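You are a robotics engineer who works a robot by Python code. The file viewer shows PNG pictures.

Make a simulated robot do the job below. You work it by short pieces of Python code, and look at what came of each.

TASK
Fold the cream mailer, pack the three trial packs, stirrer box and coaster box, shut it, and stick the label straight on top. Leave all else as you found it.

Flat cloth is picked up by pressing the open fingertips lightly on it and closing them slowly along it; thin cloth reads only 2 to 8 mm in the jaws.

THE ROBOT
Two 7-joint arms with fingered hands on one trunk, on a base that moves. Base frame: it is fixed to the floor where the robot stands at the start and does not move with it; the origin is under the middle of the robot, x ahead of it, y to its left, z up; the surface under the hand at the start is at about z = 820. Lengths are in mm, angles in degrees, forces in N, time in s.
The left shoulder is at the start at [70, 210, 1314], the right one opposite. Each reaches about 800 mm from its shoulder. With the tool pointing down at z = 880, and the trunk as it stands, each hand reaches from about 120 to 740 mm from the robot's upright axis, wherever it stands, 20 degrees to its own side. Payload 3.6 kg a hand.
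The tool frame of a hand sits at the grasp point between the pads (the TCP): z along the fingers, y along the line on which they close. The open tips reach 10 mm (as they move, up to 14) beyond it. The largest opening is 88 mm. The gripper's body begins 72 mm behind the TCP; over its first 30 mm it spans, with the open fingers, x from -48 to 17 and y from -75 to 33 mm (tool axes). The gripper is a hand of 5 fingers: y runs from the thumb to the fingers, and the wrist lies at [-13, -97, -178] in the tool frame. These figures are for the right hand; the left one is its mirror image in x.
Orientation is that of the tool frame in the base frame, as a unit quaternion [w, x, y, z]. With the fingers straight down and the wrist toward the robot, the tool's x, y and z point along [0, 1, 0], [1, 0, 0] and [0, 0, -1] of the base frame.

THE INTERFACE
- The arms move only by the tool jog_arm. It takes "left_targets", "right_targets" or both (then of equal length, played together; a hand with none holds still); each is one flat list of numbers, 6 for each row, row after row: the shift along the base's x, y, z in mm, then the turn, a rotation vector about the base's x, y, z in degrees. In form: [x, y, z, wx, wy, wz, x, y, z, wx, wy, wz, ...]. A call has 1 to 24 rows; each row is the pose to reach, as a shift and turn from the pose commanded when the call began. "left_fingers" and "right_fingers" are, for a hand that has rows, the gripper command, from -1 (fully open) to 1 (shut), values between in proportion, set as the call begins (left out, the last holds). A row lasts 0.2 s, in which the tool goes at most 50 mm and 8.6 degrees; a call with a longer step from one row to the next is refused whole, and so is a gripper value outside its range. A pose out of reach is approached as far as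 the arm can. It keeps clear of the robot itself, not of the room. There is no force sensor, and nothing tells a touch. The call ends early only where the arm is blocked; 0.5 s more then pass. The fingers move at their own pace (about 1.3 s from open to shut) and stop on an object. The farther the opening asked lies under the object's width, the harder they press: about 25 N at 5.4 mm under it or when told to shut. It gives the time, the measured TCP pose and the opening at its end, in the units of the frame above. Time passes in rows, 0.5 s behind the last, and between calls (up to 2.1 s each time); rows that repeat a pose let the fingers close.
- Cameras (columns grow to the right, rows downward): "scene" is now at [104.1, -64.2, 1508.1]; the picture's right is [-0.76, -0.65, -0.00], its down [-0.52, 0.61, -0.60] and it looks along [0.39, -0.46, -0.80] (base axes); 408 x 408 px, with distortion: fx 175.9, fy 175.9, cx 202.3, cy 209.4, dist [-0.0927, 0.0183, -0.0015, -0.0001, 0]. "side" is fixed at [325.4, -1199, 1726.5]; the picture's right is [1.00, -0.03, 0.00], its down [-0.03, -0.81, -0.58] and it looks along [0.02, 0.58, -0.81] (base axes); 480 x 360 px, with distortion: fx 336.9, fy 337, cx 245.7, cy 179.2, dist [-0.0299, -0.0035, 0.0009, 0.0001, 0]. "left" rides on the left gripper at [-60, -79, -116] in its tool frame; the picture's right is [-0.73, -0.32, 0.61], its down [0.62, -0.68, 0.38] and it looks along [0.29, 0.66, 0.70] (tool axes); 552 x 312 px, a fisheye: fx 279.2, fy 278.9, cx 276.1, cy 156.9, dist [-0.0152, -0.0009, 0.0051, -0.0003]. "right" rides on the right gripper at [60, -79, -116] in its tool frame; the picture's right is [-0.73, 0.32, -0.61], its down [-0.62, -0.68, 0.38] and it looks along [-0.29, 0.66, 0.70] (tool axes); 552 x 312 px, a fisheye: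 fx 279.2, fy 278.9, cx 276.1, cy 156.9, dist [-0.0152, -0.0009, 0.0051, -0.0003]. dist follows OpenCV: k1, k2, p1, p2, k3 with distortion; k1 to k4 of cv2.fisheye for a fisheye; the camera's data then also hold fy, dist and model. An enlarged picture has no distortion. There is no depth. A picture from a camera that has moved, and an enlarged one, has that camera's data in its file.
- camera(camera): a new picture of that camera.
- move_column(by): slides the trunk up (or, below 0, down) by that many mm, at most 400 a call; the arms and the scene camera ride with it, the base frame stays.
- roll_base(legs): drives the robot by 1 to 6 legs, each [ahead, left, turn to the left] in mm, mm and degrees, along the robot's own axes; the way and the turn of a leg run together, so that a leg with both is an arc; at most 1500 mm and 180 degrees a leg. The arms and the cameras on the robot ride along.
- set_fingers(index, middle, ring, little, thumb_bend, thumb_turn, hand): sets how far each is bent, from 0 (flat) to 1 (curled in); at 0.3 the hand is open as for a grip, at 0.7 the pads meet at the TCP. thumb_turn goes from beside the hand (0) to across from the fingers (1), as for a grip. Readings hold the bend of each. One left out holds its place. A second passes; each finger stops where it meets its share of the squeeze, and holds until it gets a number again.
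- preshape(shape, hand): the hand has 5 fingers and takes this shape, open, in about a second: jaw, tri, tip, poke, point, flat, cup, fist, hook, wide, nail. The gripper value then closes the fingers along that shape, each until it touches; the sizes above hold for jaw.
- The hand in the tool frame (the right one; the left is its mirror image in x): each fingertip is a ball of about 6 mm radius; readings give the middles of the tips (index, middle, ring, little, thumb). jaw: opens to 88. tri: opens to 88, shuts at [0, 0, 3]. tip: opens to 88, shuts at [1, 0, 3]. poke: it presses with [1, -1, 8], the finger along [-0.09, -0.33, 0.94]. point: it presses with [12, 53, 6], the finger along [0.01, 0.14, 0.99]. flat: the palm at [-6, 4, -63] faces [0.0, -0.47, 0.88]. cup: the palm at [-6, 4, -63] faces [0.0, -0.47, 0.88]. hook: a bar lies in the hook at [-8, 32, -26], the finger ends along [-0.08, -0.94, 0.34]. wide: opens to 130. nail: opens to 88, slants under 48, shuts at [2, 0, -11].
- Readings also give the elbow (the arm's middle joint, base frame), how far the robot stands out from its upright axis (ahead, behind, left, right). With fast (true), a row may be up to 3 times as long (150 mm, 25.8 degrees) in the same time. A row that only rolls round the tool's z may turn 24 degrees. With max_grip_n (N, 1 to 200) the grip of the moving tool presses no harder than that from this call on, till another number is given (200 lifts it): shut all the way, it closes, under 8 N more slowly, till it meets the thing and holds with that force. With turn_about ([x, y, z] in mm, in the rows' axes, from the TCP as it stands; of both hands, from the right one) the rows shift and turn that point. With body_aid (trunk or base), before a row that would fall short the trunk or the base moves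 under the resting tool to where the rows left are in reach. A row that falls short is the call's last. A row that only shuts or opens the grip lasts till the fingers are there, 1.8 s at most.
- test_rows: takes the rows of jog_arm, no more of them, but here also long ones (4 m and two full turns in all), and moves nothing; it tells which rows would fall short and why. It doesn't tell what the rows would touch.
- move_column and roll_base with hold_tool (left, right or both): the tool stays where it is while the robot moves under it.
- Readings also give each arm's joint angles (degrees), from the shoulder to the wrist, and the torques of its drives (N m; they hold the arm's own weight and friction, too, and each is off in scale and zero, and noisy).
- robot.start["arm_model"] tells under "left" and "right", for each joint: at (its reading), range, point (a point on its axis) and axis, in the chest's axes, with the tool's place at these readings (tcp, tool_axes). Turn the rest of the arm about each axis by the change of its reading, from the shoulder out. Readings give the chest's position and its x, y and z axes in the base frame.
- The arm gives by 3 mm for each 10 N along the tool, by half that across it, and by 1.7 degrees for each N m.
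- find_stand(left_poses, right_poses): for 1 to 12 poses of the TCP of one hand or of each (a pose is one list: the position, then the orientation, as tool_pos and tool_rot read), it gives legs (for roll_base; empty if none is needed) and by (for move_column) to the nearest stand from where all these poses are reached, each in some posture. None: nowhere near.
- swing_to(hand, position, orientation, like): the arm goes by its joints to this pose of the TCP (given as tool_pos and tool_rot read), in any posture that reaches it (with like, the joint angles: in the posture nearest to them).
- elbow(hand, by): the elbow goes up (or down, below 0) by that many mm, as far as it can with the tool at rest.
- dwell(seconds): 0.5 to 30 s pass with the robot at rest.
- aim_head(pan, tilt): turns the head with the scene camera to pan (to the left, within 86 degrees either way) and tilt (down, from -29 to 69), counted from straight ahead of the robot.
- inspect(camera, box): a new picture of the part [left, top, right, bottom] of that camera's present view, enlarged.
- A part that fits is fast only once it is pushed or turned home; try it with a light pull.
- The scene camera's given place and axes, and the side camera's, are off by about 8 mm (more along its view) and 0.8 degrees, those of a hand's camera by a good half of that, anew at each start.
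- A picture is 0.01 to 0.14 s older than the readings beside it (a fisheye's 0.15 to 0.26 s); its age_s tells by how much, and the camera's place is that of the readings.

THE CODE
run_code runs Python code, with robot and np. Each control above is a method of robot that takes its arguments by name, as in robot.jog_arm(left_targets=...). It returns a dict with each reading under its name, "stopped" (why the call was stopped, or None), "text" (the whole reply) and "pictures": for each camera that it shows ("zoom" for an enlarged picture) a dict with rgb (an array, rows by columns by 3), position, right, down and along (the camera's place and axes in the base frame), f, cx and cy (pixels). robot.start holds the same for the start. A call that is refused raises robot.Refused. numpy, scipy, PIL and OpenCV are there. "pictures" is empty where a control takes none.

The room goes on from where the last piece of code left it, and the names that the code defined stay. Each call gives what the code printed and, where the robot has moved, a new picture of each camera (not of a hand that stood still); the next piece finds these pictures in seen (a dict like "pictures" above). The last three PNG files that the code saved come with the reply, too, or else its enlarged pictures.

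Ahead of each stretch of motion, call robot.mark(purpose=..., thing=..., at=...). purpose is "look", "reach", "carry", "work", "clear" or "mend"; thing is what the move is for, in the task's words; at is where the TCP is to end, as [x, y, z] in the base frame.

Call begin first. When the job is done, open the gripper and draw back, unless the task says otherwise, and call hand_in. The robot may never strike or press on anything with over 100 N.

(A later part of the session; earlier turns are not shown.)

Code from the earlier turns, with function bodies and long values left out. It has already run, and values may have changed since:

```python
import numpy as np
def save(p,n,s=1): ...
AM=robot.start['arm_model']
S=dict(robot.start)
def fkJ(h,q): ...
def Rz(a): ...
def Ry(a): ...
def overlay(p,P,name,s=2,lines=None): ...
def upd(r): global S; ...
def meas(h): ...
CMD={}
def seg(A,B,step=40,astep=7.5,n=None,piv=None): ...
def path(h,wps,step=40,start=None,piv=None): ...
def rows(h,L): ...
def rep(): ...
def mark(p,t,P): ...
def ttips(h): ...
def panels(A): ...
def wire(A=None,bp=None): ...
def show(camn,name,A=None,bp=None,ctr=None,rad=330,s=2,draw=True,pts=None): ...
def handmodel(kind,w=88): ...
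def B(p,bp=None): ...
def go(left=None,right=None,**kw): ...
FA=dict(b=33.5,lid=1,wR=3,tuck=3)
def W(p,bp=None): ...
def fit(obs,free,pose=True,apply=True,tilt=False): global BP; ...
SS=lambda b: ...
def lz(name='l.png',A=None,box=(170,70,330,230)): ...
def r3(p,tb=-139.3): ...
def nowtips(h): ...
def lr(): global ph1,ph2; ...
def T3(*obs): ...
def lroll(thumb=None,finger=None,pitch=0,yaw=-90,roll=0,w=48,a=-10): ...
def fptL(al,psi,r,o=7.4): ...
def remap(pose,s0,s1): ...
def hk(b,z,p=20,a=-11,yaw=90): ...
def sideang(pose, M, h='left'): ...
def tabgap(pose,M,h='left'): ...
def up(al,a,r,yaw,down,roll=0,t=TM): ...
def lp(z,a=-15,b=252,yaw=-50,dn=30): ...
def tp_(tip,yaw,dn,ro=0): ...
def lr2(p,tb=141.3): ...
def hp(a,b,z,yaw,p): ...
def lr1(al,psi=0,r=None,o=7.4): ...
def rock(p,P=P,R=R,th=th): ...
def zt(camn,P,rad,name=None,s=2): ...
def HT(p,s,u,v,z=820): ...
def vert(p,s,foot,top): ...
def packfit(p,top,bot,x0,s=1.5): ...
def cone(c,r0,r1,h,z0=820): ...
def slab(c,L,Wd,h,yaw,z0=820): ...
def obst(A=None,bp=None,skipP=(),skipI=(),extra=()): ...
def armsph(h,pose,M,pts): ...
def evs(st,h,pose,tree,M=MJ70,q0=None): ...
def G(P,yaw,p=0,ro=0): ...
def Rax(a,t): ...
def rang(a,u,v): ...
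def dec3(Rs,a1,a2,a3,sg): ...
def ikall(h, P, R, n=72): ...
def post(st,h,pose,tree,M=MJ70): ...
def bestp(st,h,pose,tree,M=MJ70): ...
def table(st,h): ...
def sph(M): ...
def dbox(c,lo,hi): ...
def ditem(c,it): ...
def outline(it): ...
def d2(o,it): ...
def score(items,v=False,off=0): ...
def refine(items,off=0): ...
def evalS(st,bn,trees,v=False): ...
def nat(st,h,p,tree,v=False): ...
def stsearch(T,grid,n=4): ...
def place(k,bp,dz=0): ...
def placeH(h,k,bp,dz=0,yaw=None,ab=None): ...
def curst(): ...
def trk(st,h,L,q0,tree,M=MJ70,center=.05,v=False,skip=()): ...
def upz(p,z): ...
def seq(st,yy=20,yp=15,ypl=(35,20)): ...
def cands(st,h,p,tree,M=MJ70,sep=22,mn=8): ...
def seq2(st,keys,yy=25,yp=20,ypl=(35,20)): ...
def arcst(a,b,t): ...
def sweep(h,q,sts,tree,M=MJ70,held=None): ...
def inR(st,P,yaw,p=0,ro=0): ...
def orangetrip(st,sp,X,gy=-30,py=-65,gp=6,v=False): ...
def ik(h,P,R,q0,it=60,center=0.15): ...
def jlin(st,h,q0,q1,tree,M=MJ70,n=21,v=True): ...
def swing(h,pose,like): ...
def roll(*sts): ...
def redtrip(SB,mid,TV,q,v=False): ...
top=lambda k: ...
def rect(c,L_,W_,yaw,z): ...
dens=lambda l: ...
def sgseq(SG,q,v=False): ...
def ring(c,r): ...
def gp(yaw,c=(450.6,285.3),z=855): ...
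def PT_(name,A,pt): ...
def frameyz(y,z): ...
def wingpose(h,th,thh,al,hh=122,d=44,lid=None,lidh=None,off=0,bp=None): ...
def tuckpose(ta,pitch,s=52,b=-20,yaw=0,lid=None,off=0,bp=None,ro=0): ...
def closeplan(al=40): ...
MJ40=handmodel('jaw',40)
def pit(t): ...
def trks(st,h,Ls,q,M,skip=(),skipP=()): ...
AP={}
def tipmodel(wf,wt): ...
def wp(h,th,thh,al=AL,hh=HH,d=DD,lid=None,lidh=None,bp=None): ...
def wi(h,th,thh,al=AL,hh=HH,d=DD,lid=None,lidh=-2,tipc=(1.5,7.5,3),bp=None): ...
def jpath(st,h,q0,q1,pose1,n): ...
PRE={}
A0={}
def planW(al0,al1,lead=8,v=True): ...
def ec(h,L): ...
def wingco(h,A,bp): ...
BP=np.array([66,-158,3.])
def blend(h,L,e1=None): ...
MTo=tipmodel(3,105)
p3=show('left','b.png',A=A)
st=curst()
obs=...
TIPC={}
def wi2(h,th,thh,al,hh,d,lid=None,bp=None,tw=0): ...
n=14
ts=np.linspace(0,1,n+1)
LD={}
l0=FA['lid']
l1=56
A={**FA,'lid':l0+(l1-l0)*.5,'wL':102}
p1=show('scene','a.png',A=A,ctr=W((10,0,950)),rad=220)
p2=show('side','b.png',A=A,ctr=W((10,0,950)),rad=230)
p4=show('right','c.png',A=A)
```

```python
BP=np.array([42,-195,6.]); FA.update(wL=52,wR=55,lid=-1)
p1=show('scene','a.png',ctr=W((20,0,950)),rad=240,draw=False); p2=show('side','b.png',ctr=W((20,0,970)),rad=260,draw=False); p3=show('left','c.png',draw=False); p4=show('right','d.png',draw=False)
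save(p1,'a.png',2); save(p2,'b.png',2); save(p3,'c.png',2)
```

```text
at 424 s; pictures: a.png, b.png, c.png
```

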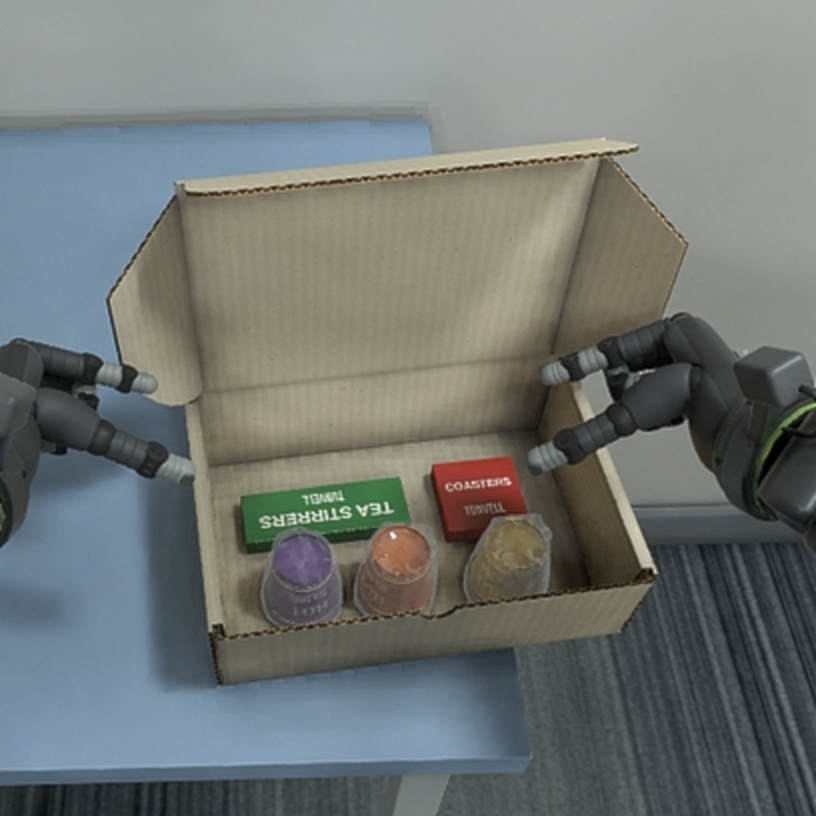

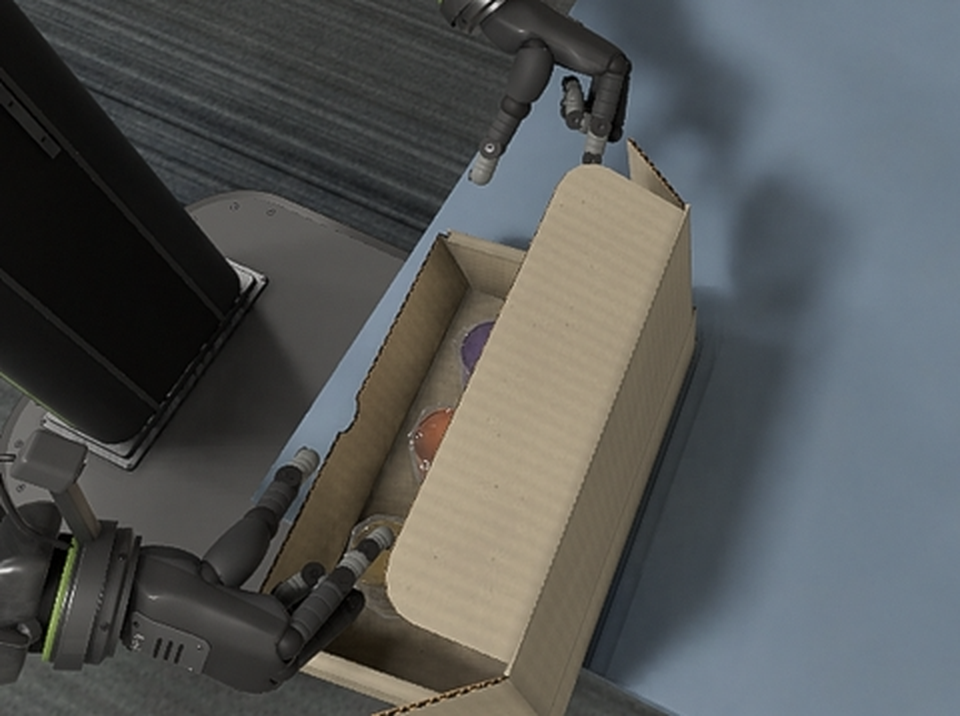

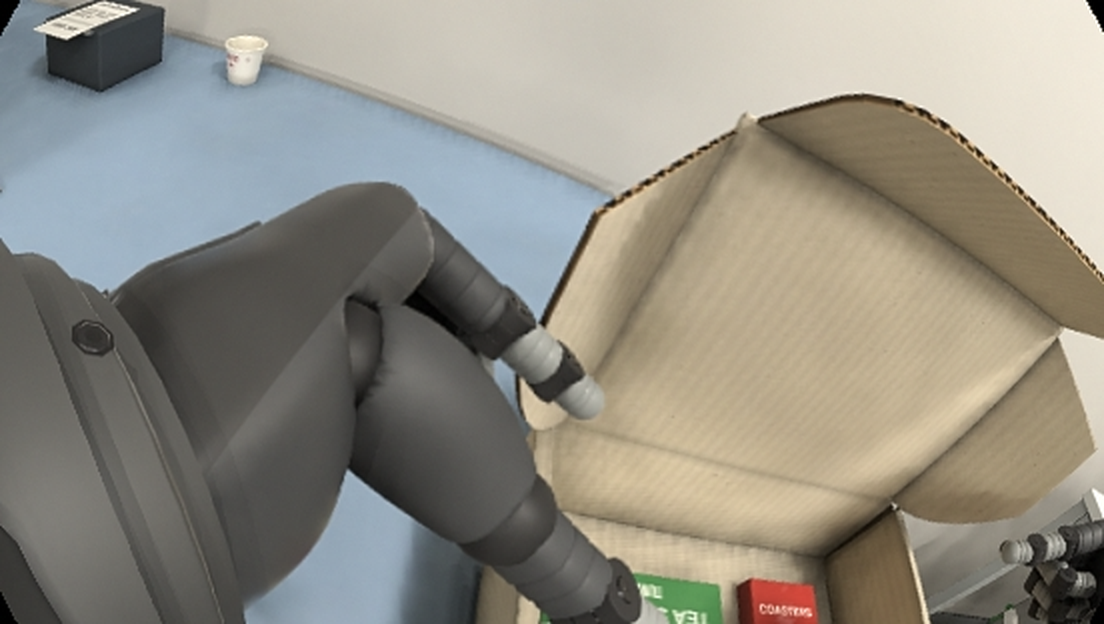

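```python
obs=[(p1,2,[('f',-88,132.5,219,683),('f',-88,-132.5,620,630),('f',-164.5,-129.5,650,577),('f',-164.5,129.5,217,637),('lid',334.5,123.5,176,184),('wL',303,192,108,298),('wR',303,-192,687,243),('lid',164.5,123.5,201,396),('lid',164.5,-123.5,553,356)]),
(p2,2,[('lid',334.5,123.5,688,206),('lid',334.5,-123.5,508,674),('wL',303,192,631,141),('f',-164.5,129.5,442,235)]),
(p3,2,[('wL',303,192,598,212),('lid',334.5,123.5,746,115),('wR',303,-192,1095,450),('lid',334.5,-123.5,1062,333)])]
A,bp=fit(obs,['lid','wL','wR','f']); fit(obs,['lid','wL','wR','f'],tilt=True,apply=False)
overlay(p1,None,'a.png',2,wire()); show('right','b.png')
for h in('left','right'): print(h,B(ttips(h)).round())
```

```text
BP [  47.2 -197.2    6.7] {'lid': -1.4, 'wL': 51.2, 'wR': 62.1, 'f': 87.3} res [ 1.  0. -0. -0. -0.  1.  1. -1. -1. -1. -0.  0.  0.  1. -0. -0.  0. -1.
  1. -2. -2.  3. -2. -2. -0. -0.  0. -1. -0. -1.  3. -1.  3. -4.]
BP [  47.4 -196.9    6.8   -1.2    0.8    0.3] {'lid': -0.6, 'wL': 50.6, 'wR': 60.6, 'f': 86.6} res [ 1. -0. -0. -0. -0.  1.  1. -2. -1. -0. -0.  0.  1.  1. -0.  0. -1.  0.
  1.  0. -0.  5. -0. -1. -0. -0. -0.  0. -1.  0.  0.  0.  1. -3.]
left [[  22.  152.  998.]
 [  -3.  197. 1016.]
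 [ -10.  207. 1006.]
 [ -14.  214. 1001.]
 [ -43.  137. 1000.]]
right [[  -3.  -73.  995.]
 [ -31. -116. 1013.]
 [ -40. -125. 1003.]
 [ -46. -132.  998.]
 [ -59.  -49.  996.]]
at 424 s; pictures: a.png, b.png
```

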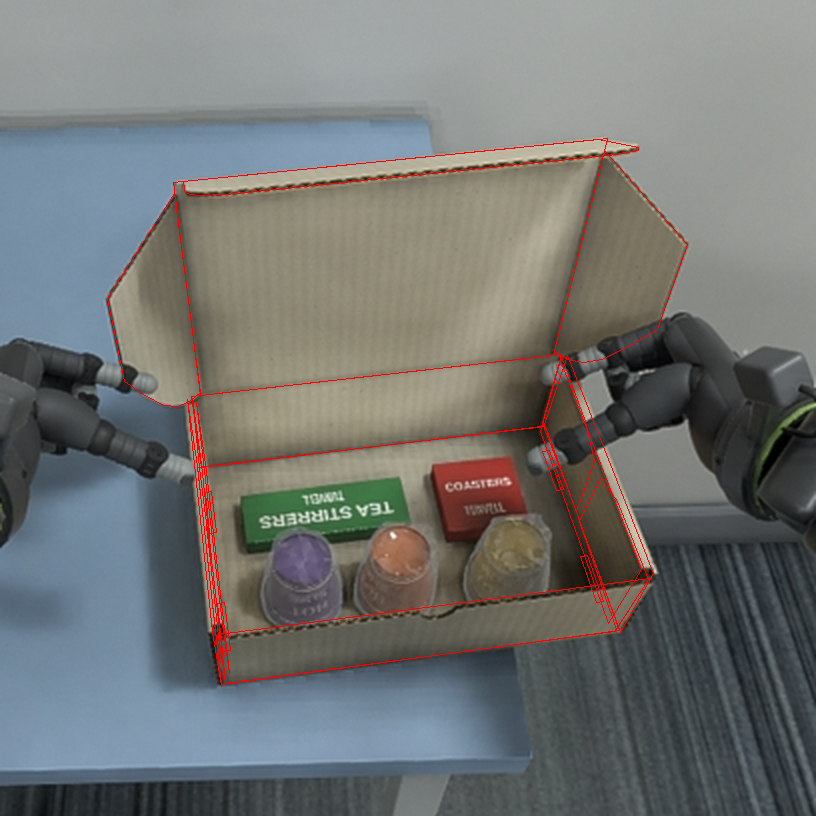

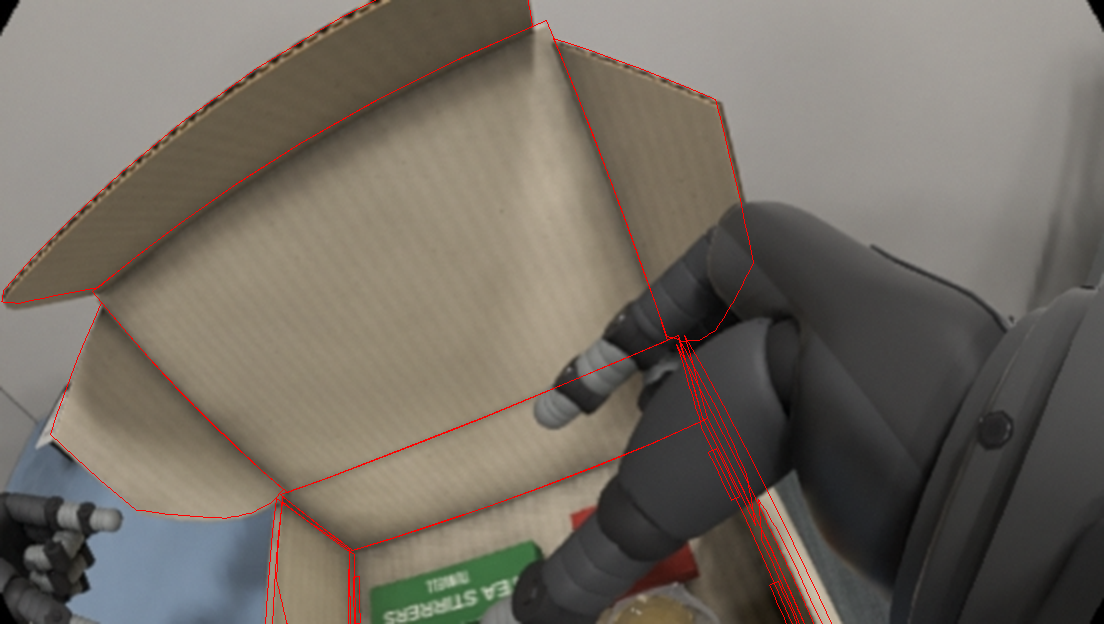

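```python
FA.update(wL=51,wR=61,lid=-1.2); st=curst(); tr0=obst(); CO={'left':(122,41),'right':(122,37)}
def wj(h,th,thh,al,lid=None,bp=None,tw=0,c=None):
    c=c or CO[h]; P,R=wingpose(h,th,thh,al,c[0],c[1],lid,-1.2,0,bp); R=Ry(tw)@R; return P-R@[0,0,3],R
MJ88=handmodel('jaw',88); MJ3=handmodel('jaw',3); BPT=np.array([66,-122,0.])
for al in (8,):
  for h,n_ in(('left','wL'),('right','wR')):
    q=np.array(S[h+'_joint angles']); w0=FA[n_]; a0=wj(h,w0,w0-2,al); pre=(a0[0]-a0[1][:,2]*62,a0[1]); A0[h]=a0; PRE[h]=pre; c0=CMD[h]
    L=path(h,[(c0[0]+([-30,25,10] if h=='left' else [-15,-60,10]),seg(c0,pre,n=2)[0][1]),pre],step=45); AP[h]=L; print(h,len(L),pre[0].round())
    q,o=trk(st,h,L,q,tr0,MTo,0,True); print('  open',trk(st,h,[pre],q,tr0,MJ88,0)[1][0].round())
    q,o=trk(st,h,seg(pre,a0,20),q,tr0,MJ40,0,True)
    ts=np.linspace(0,1,11)[1:]; out=[]
    for t in ts:
        bp_=BP+(BPT-BP)*t; th=w0+(99-w0)*t; p_=wj(h,th,w0-2+(66-w0+2)*t,al,bp=bp_)
        q,o=trk(st,h,[p_],q,obst({**FA,'wL':th,'wR':th},bp_,skipI=('orange','yellow','purple','red','green')),MJ3,0,skip=None) if False else trk(st,h,[p_],q,obst({**FA,'wL':th,'wR':th},bp_),MJ3,0,skip=('ftips','ttip')); out.append(o[0])
    for t in ts:
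        l=-1.2+(42+1.2)*t; p_=wj(h,99,66,al,lid=l,bp=BPT,tw=-6*t)
        q,o=trk(st,h,[p_],q,obst({**FA,'wL':99,'wR':99,'lid':l},BPT,skipP=('wL','wR')),MJ3,0); out.append(o[0])
    out=np.array(out).round().astype(int); print(out.T[0],'\n',out.T[1],'\n',out[:,2:].min(0),q.round(),trk.E.round(),B(p_[0],BPT).round(),p_[1][:,2].round(2))
```

```text
left 6 [  43.   -5. 1036.]
  mg [14, 12, 10, 11, 12, 13] 
  hand [19, 31, 43, 36, 31, 27] 
  arm [175, 181, 182, 176, 169, 162] 
  body 92.0 dq 8.0 q [ -2.  20. -28. 131. -34. -55. 131.] E [-374.  178.  951.]
  open [ 13.  53. 162.  92.   0.]
  mg [16, 19, 22, 26] 
  hand [24, 18, 18, 19] 
  arm [150, 139, 128, 118] 
  body 90.0 dq 3.0 q [  6.  13. -31. 118. -36. -53. 132.] E [-330.  140.  947.]
[26 26 26 26 25 25 25 24 24 24 24 25 26 27 27 27 26 23 20 17] 
 [ 9  8  7  6  4  3  1  0 -2 -3 29 29 28 28 28 28 28 27 27 27] 
 [92 46  1] [ -8.  12. -29. 115. -67. -48. 155.] [-405.  132.  941.] [-21. 118. 969.] [ 0.91 -0.4  -0.11]
right 6 [  79. -369. 1036.]
  mg [19, 17, 16, 17, 18, 20] 
  hand [34, 40, 47, 37, 26, 23] 
  arm [152, 156, 161, 158, 153, 148] 
  body 205.0 dq 8.0 q [ -2.  46. -16. 124. -15. -41. 144.] E [-368. -552. 1026.]
  open [ 20.  50. 148. 205.   0.]
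  mg [22, 24, 27, 29] 
  hand [22, 17, 18, 18] 
  arm [138, 127, 118, 110] 
  body 197.0 dq 3.0 q [ 10.  37. -24. 115. -17. -42. 140.] E [-319. -512. 1002.]
[29 28 28 28 28 26 24 23 21 19 20 20 20 21 22 22 21 19 16 14] 
 [ 9  8  7  6  4  2  1 -1 -3 -4 25 25 24 24 24 24 24 23 23 23] 
 [88 64  2] [ -3.  17. -36. 114. -65. -56. 158.] [-380. -409.  946.] [ -18. -119.  971.] [ 0.91  0.4  -0.11]
at 424 s; pictures: none, as the robot has not moved
```

```python
mark('mend','mailer lid wings',A0['right'][0])
go(left=AP['left'],right=AP['right'])
for h in('left','right'): r=upd(robot.preshape(shape='jaw',hand=h))
p3=show('left','b.png'); p4=show('right','c.png'); rep()
```

```text
left [  44.5   -7.3 1038.4] err [ 1.  -2.6  2.6] 0.5 w 50.3 q [ -1.  20. -28. 131. -33. -57. 131.] elb [-370.  177.  953.]
right [  78.9 -369.7 1035.8] err [-0.5 -0.5 -0.5] 0.3 w 49.9 q [ -1.  47. -17. 125. -15. -42. 144.] elb [-367. -554. 1025.]
left [  44.3   -7.4 1038.6] err [ 0.8 -2.6  2.8] 0.5 w 87.9 q [ -1.  20. -28. 131. -33. -57. 131.] elb [-370.  177.  953.]
right [  78.7 -369.8 1035.9] err [-0.6 -0.6 -0.4] 0.1 w 85.0 q [ -2.  47. -17. 125. -16. -42. 144.] elb [-367. -554. 1025.]
at 429 s; pictures: scene, right, left, side, b.png, c.png
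```

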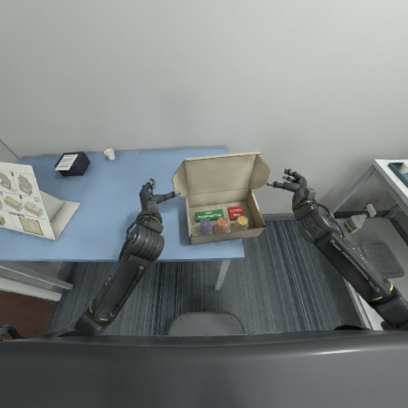

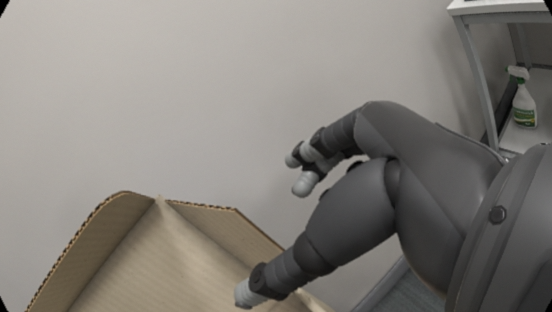

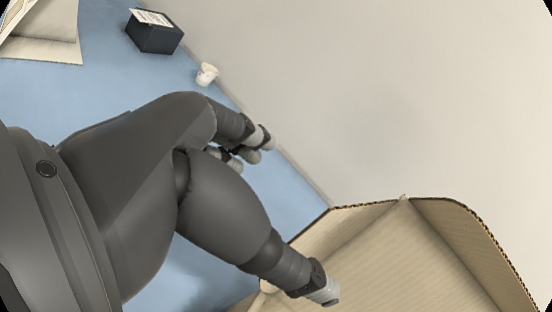

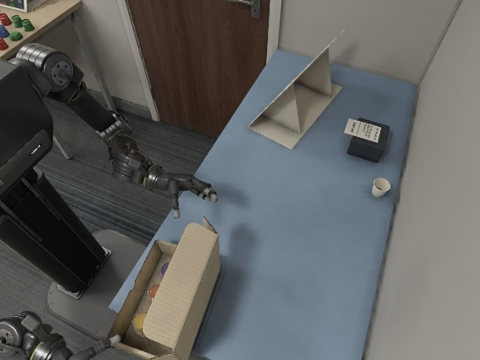

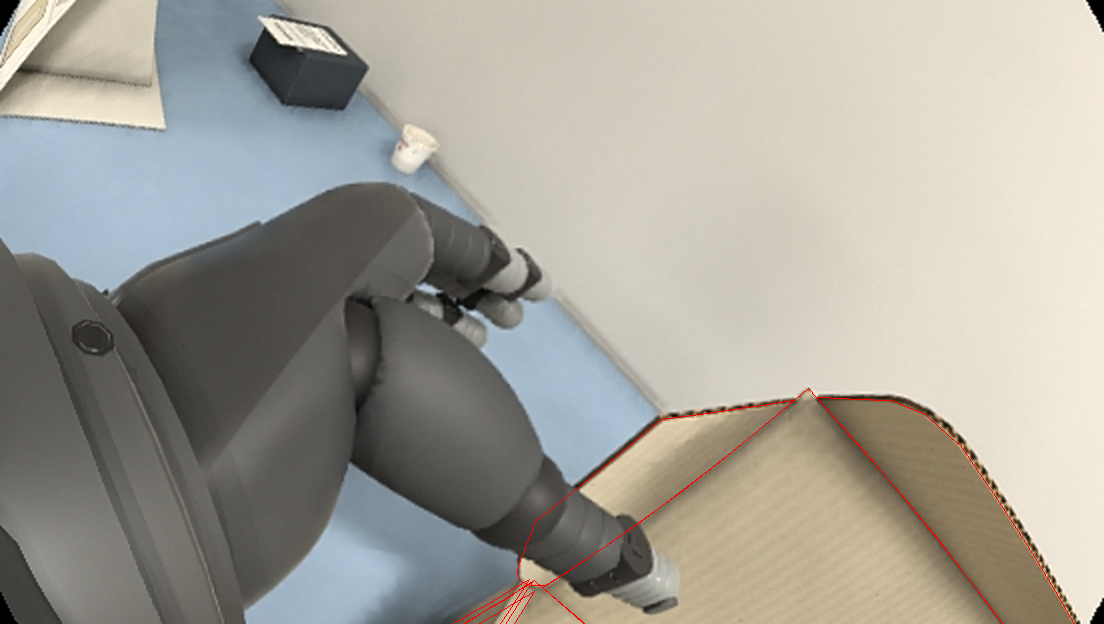

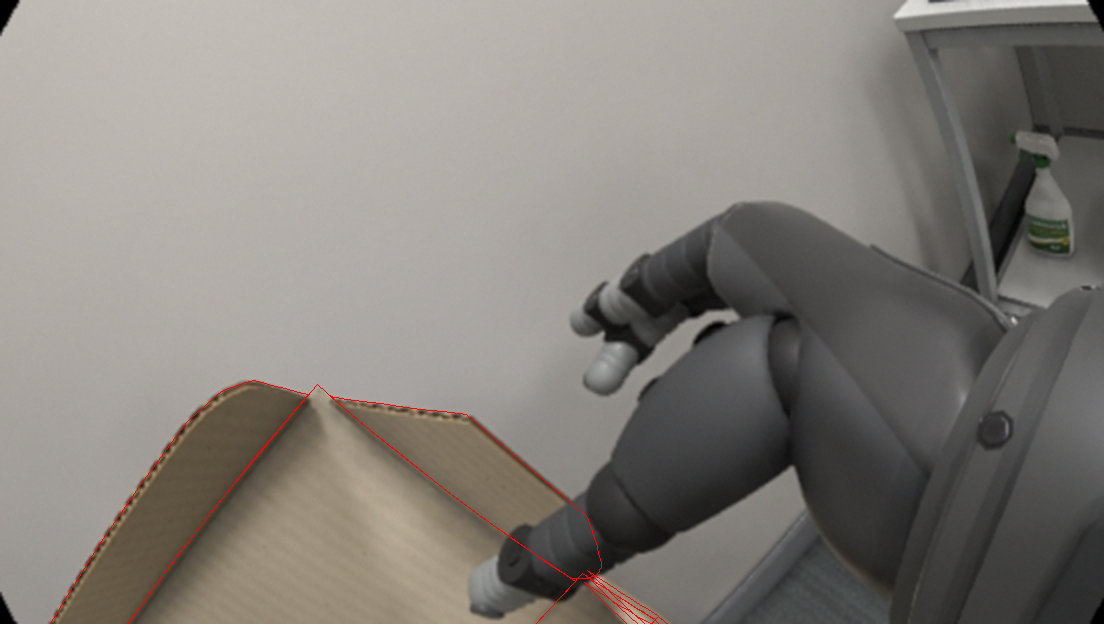

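```python
EC={'left':np.array([0.3,-2.2,2.]),'right':np.array([0,-0.8,-0.5])}
go(left=ec('left',seg(CMD['left'],A0['left'],n=5)),right=ec('right',seg(CMD['right'],A0['right'],n=5)),right_fingers=1-30/44,left_fingers=1-30/44)
def wingco(h,A=None,bp=None,idx=(0,1,2,3,4)):
    A=FA if A is None else A; bp=BP if bp is None else bp
    n='wL' if h=='left' else 'wR'; panels(A); R,t=panels.T[n]; o=[]
    for P in ttips(h)[list(idx)]:
        f=R.T@(B(P,bp)-t); o.append((f[0]-164.5,abs(f[1])-123.5,821.7-f[2]))
    return np.round(o).astype(int).tolist()
for h in('left','right'): print(h,(meas(h)[0]-A0[h][0]).round(1),wingco(h))
p3=show('left','b.png'); p4=show('right','c.png')
```

```text
left [  94.5  -39.9 1024.2] err [ 1.2 -2.7  2.1] 0.5 w 29.5 q [  7.  14. -31. 118. -36. -54. 132.] elb [-332.  142.  950.]
right [ 127.  -331.6 1024.6] err [-0.2 -0.7 -0. ] 0.1 w 30.8 q [ 10.  38. -25. 115. -17. -42. 140.] elb [-321. -515. 1003.]
left [ 0.9 -0.5  0.1] [[127, 38, 19], [114, 41, 22], [100, 46, 23], [89, 57, 23], [122, 42, -20]]
right [-0.2  0.1  0.5] [[127, 35, 20], [113, 38, 20], [100, 42, 22], [89, 55, 23], [122, 39, -23]]
at 430 s; pictures: scene, right, left, side, b.png, c.png
```

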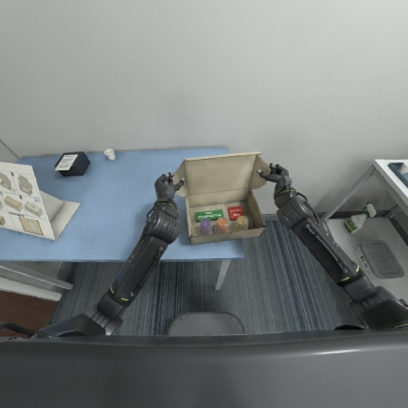

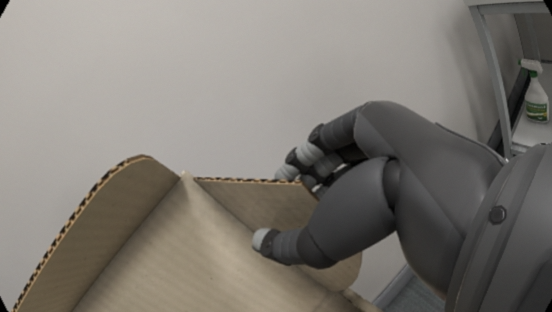

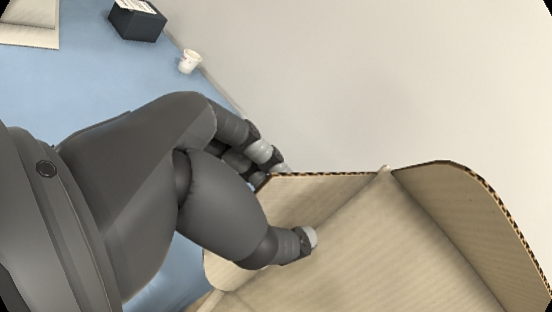

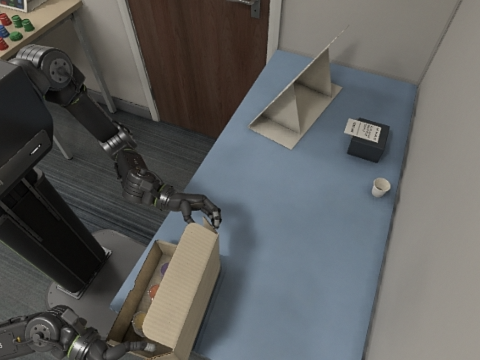

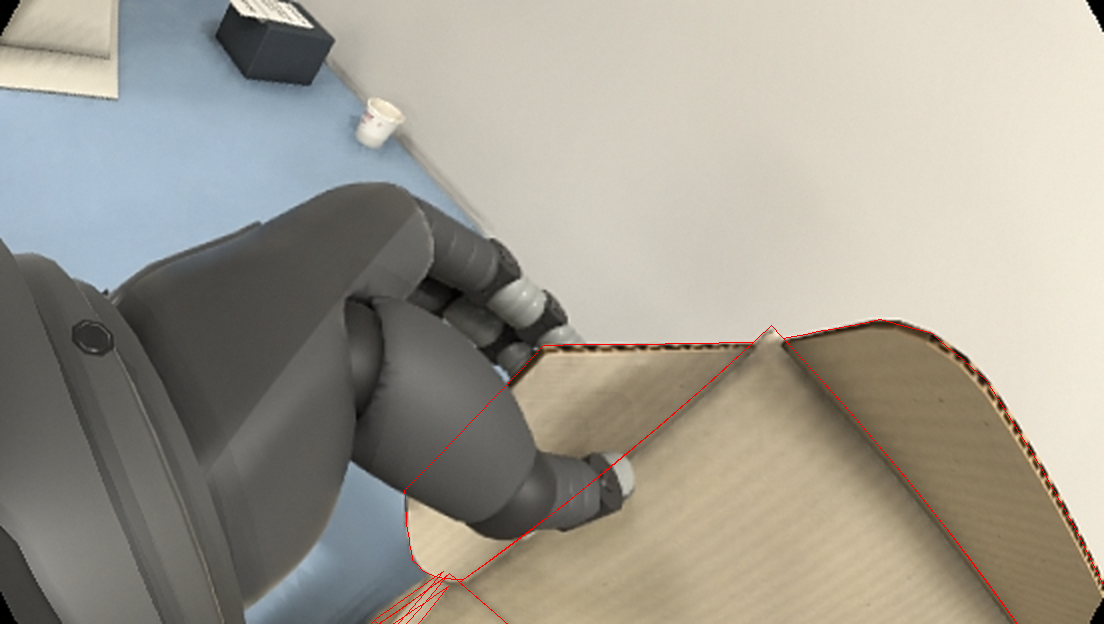

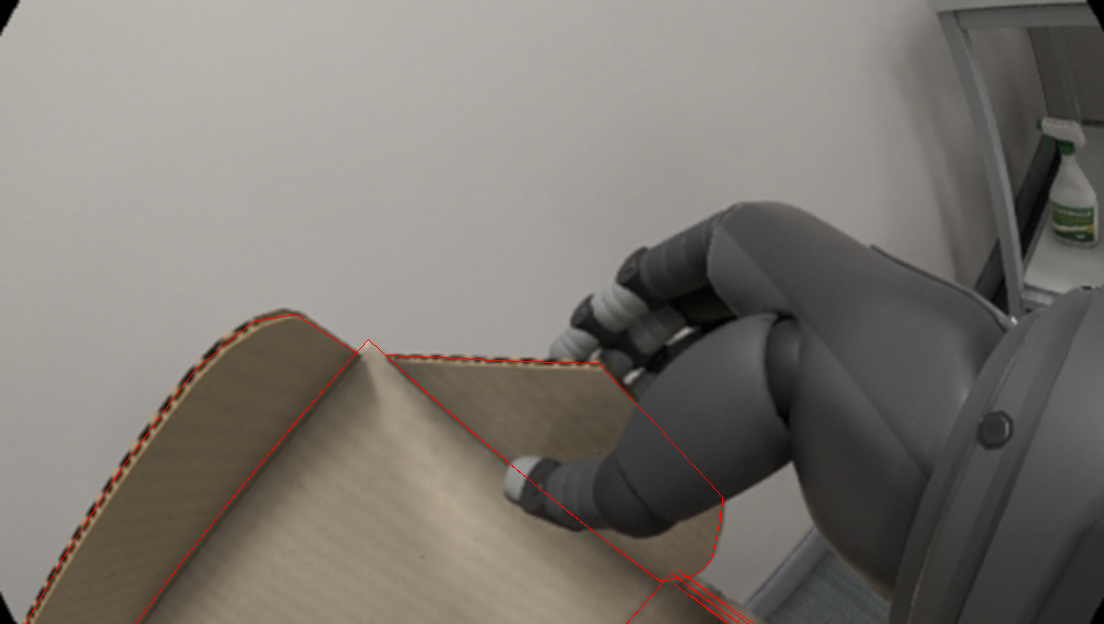

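```python
def ok2(LL,LR):
    idx=np.unique(np.linspace(0,len(LL)-1,min(24,len(LL))).round().astype(int))
    t=robot.test_rows(left_targets=rows('left',[LL[i] for i in idx]),right_targets=rows('right',[LR[i] for i in idx]))['text']; print(t[:300]); return t.startswith('every row')
THH=73; FW={}; LD={}; n=13
for h,n_ in(('left','wL'),('right','wR')):
    w0=FA[n_]; L=[]
    for t in np.linspace(0,1,n+1)[1:]:
        s_=min(1,t/.65); s_=s_*s_*(3-2*s_); f_=max(0,(t-.2)/.8)
        L.append(wj(h,w0+(99-w0)*f_,w0-2+(THH-w0+2)*min(1,f_*1.3),8-3*f_,bp=BP+(BPT-BP)*s_))
    FW[h]=ec(h,L); LD[h]=ec(h,[wj(h,99,THH,5,lid=-1.2+49.2*t,bp=BPT,tw=-5*t) for t in np.linspace(0,1,12)[1:]])
assert ok2(FW['left']+LD['left'],FW['right']+LD['right'])
go(left=[CMD['left']],right=[CMD['right']],left_fingers=1,right_fingers=1,max_grip_n=14)
go(left=FW['left'],right=FW['right'])
BP=BPT.copy(); FA.update(wL=99,wR=99)
for h in('left','right'): print(h,wingco(h))
p1=show('scene','a.png',ctr=W((20,0,950)),rad=230); p2=show('side','b.png',ctr=W((20,0,970)),rad=240); p3=show('left','c.png')
```

```text
every row is in reach
left fingertips at the last pose, as now bent (base frame): [[230.0, -756.0, 961.0], [230.0, -754.0, 947.0], [228.0, -751.0, 933.0], [220.0, -743.0, 921.0], [202.0, -784.0, 956.0]]
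right fingertips at the last pose, as now bent (base frame): [[117.0, -1004.0, 964.0], [116.0, -1
left [  94.9  -39.6 1024.3] err [ 1.6 -2.4  2.2] 0.6 w 0.1 q [  7.  14. -31. 118. -36. -54. 132.] elb [-332.  142.  950.]
right [ 127.4 -331.4 1024.7] err [ 0.2 -0.5  0.1] 0.1 w 0.0 q [ 10.  38. -25. 115. -17. -42. 140.] elb [-321. -515. 1003.]
left [ 118.8   -1.4 1023.5] err [-2.1  0.5  1. ] 0.9 w 0.1 q [ 10.   8. -31. 110. -54. -63. 143.] elb [-311.  110.  948.]
right [ 124.6 -242.5 1025. ] err [-0.6 -2.7  0.2] 1.3 w 0.1 q [ 13.   8. -34. 108. -54. -66. 145.] elb [-296. -366.  951.]
left [[123, 40, 7], [112, 41, 8], [99, 46, 8], [87, 58, 11], [121, 46, -3]]
right [[128, 35, 6], [113, 36, 6], [100, 41, 5], [89, 52, 8], [125, 41, -5]]
at 436 s; pictures: scene, right, left, side, a.png, b.png, c.png
```

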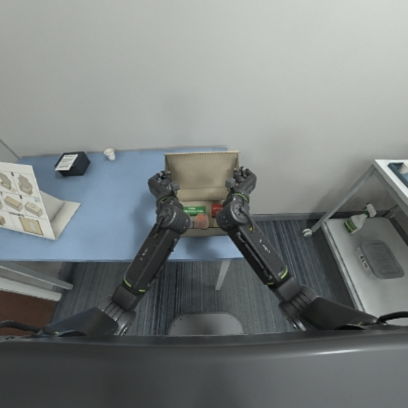

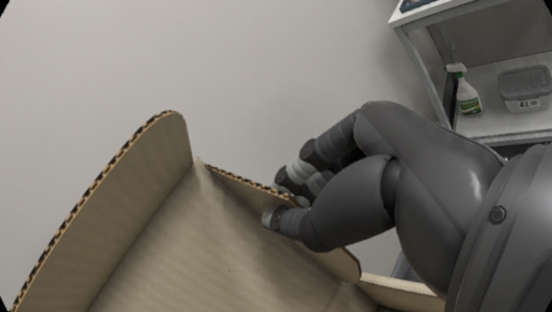

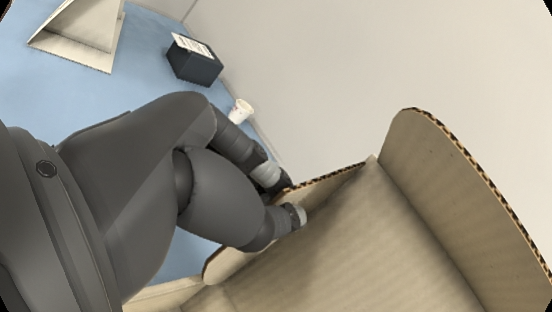

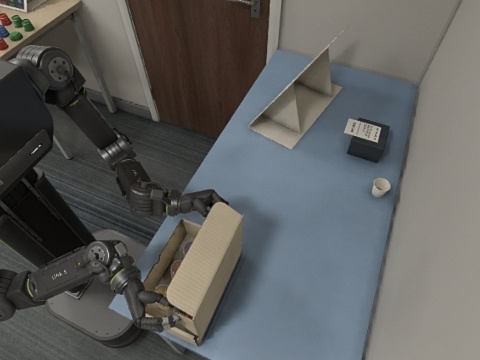

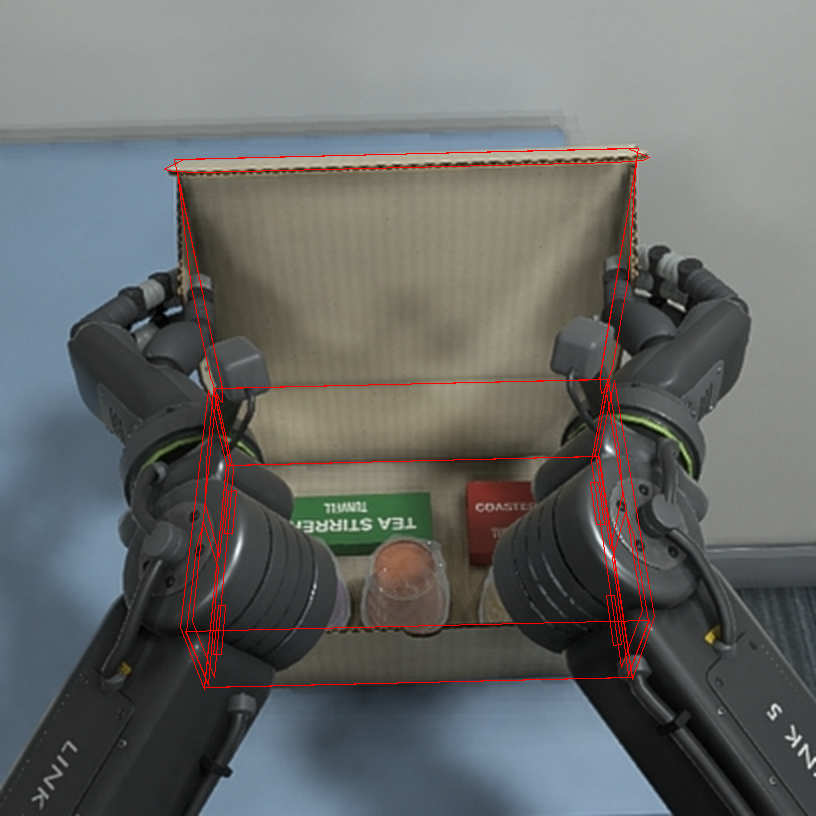

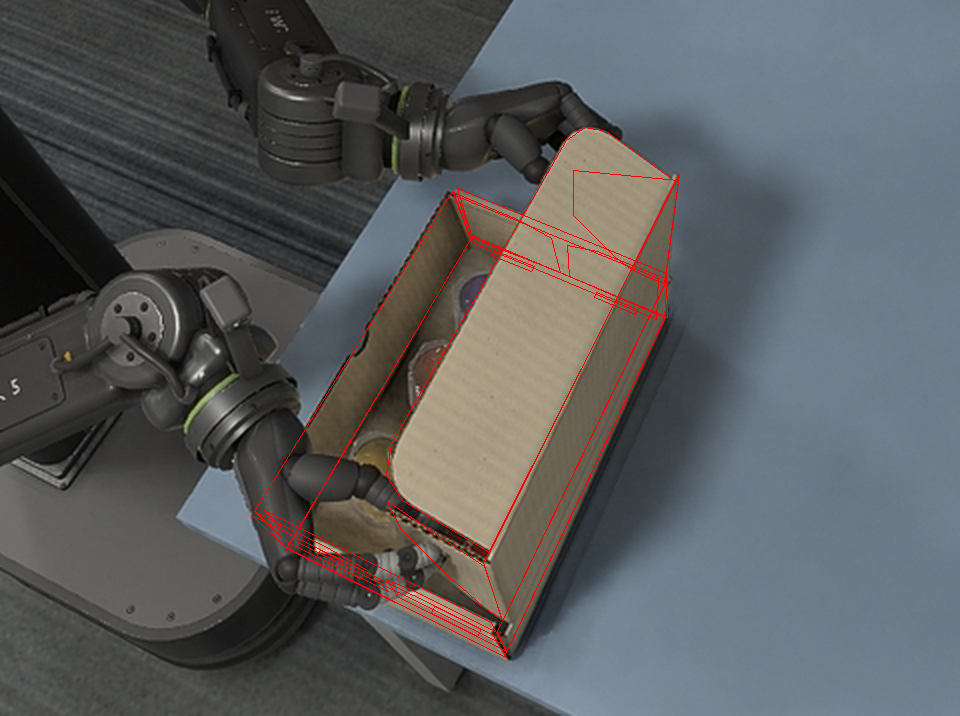

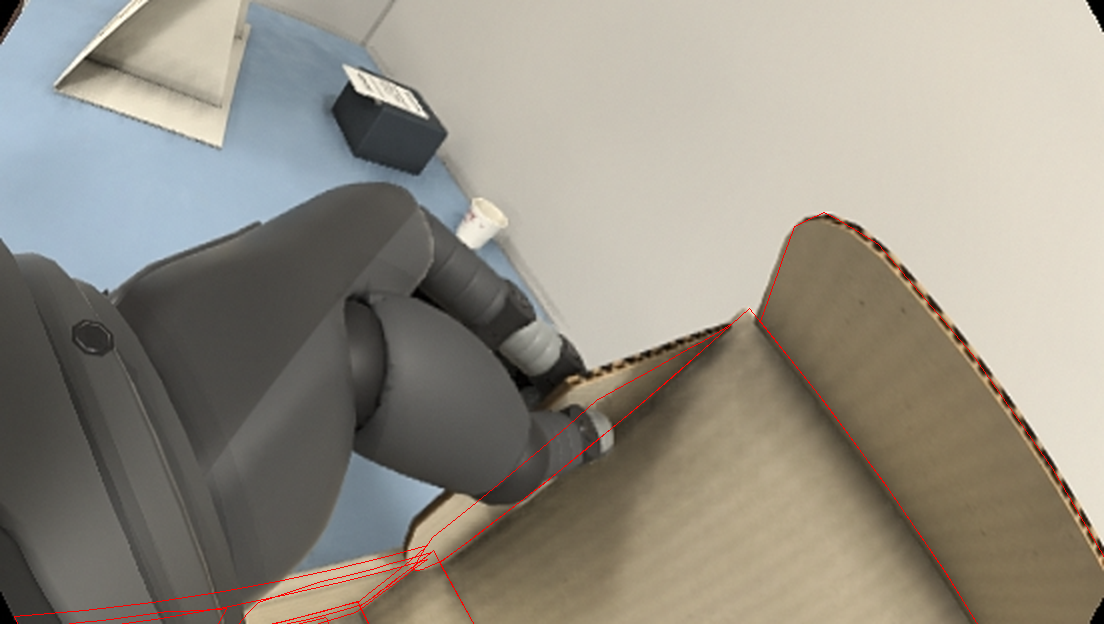

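```python
p4=show('right','c.png',draw=False)
```

```text
at 436 s; pictures: c.png
```

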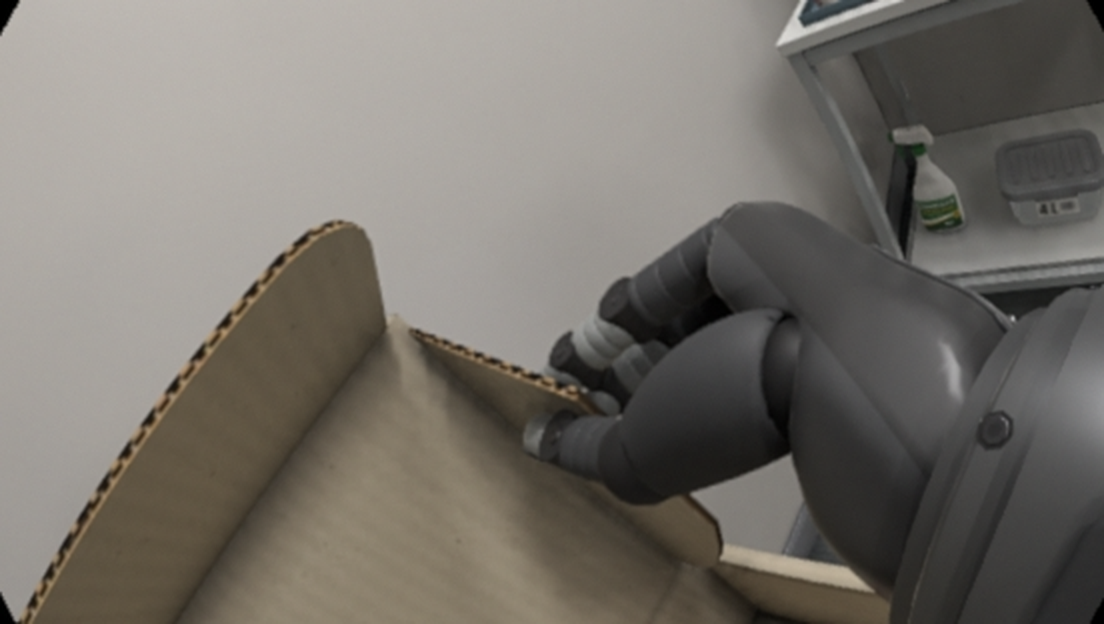

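```python
obs=[(p3,2,[('wL',303,192,570,380),('lid',334.5,123.5,749,313)]),(p4,2,[('wR',303,-192,580,394),('wR',239,-192,718,522),('lid',334.5,-123.5,395,318)]),
(p2,2,[('lid',334.5,123.5,678,177),('lid',334.5,-123.5,488,561),('base',88,-132.5,510,660),('f',-164.5,129.5,451,193)]),(p1,2,[('lid',334.5,123.5,177,160),('lid',334.5,-123.5,637,147)])]
A,bp=fit(obs,['lid','wL','wR'],apply=False)
overlay(p4,None,'c.png',2,[np.vstack([np.linspace(a,b,8) for a,b in zip(l[:-1],l[1:])]) for l in wire(A,bp)])
for h in('left','right'): print(h,wingco(h,A,bp),S[h+'_bend'])
```

```text
BP [  67.4 -123.1    0.5] {'lid': -0.7, 'wL': 92.5, 'wR': 94.6} res [ 1. -1. -0. -2. -1. -1. -1. -0. -0. -1. -0. -2. -1.  2. -0. -0.  1.  0.
 -1.  0.  1. -0.]
left [[124, 40, 3], [112, 41, 4], [99, 46, 3], [88, 58, 5], [121, 45, -7]] [0.69, 0.7, 0.71, 0.72, 0.68, 1.0]
right [[128, 37, 3], [113, 38, 3], [100, 43, 2], [90, 55, 3], [125, 42, -8]] [0.71, 0.7, 0.71, 0.72, 0.68, 1.0]
at 436 s; pictures: c.png
```

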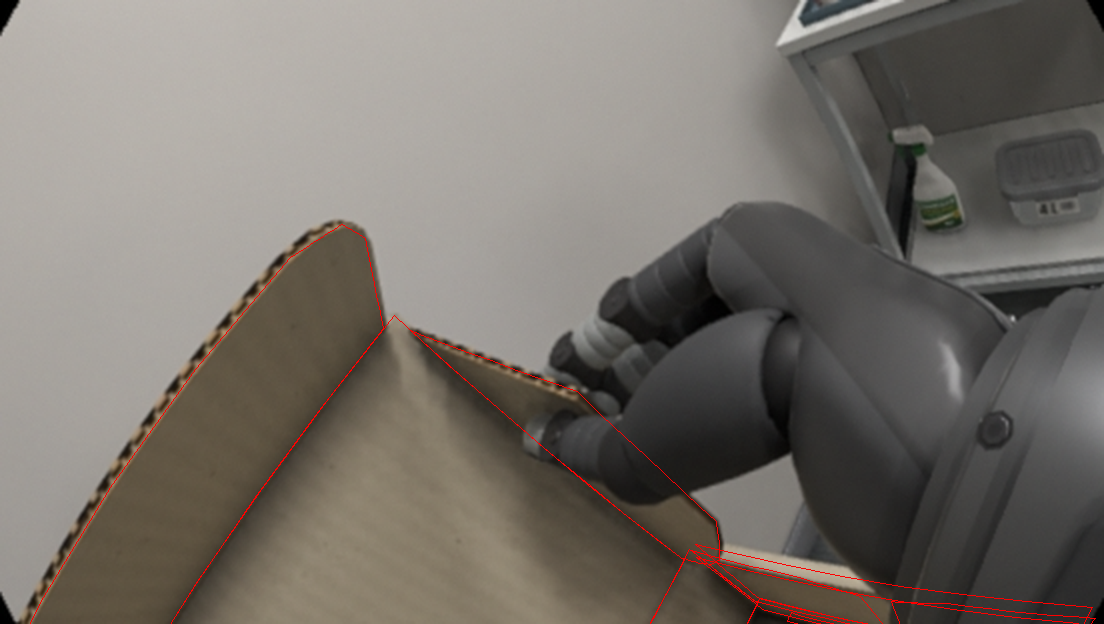

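```python
for h,dth in(('left',9),('right',7)):
    LD[h]=ec(h,[wj(h,99+dth*min(1,t*4+.3),THH+3*min(1,t*4),5,lid=-1.2+49.2*t,bp=BPT,tw=-5*t) for t in np.linspace(0,1,13)[1:]])
assert ok2(LD['left'],LD['right'])
mark('work','mailer lid',LD['right'][-1][0])
go(left=LD['left'][:5],right=LD['right'][:5])
FA.update(wL=100,wR=100,lid=-1.2+49.2*5/12)
for h in('left','right'): print(h,wingco(h))
p2=show('side','b.png',ctr=W((10,0,960)),rad=240); p3=show('left','c.png'); p4=show('right','a.png')
```

```text
every row is in reach
left fingertips at the last pose, as now bent (base frame): [[218.0, -774.0, 959.0], [217.0, -772.0, 948.0], [213.0, -771.0, 934.0], [203.0, -765.0, 922.0], [209.0, -781.0, 957.0]]
right fingertips at the last pose, as now bent (base frame): [[121.0, -984.0, 965.0], [121.0, -98
left [  79.2   -6.5 1005.5] err [-1.5  1.8  1.8] 0.6 w 0.6 q [  4.   7. -34. 111. -65. -65. 151.] elb [-345.  109.  939.]
right [  83.1 -238.3 1009.6] err [-1.3 -3.1  2.4] 1.1 w 0.2 q [  6.   8. -36. 110. -64. -68. 152.] elb [-332. -360.  940.]
left [[126, 37, 3], [114, 42, 5], [101, 51, 5], [95, 66, 7], [124, 45, -8]]
right [[128, 33, 3], [113, 38, 3], [104, 47, 3], [98, 61, 5], [125, 40, -8]]
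at 437 s; pictures: scene, right, left, side, b.png, c.png, a.png
```

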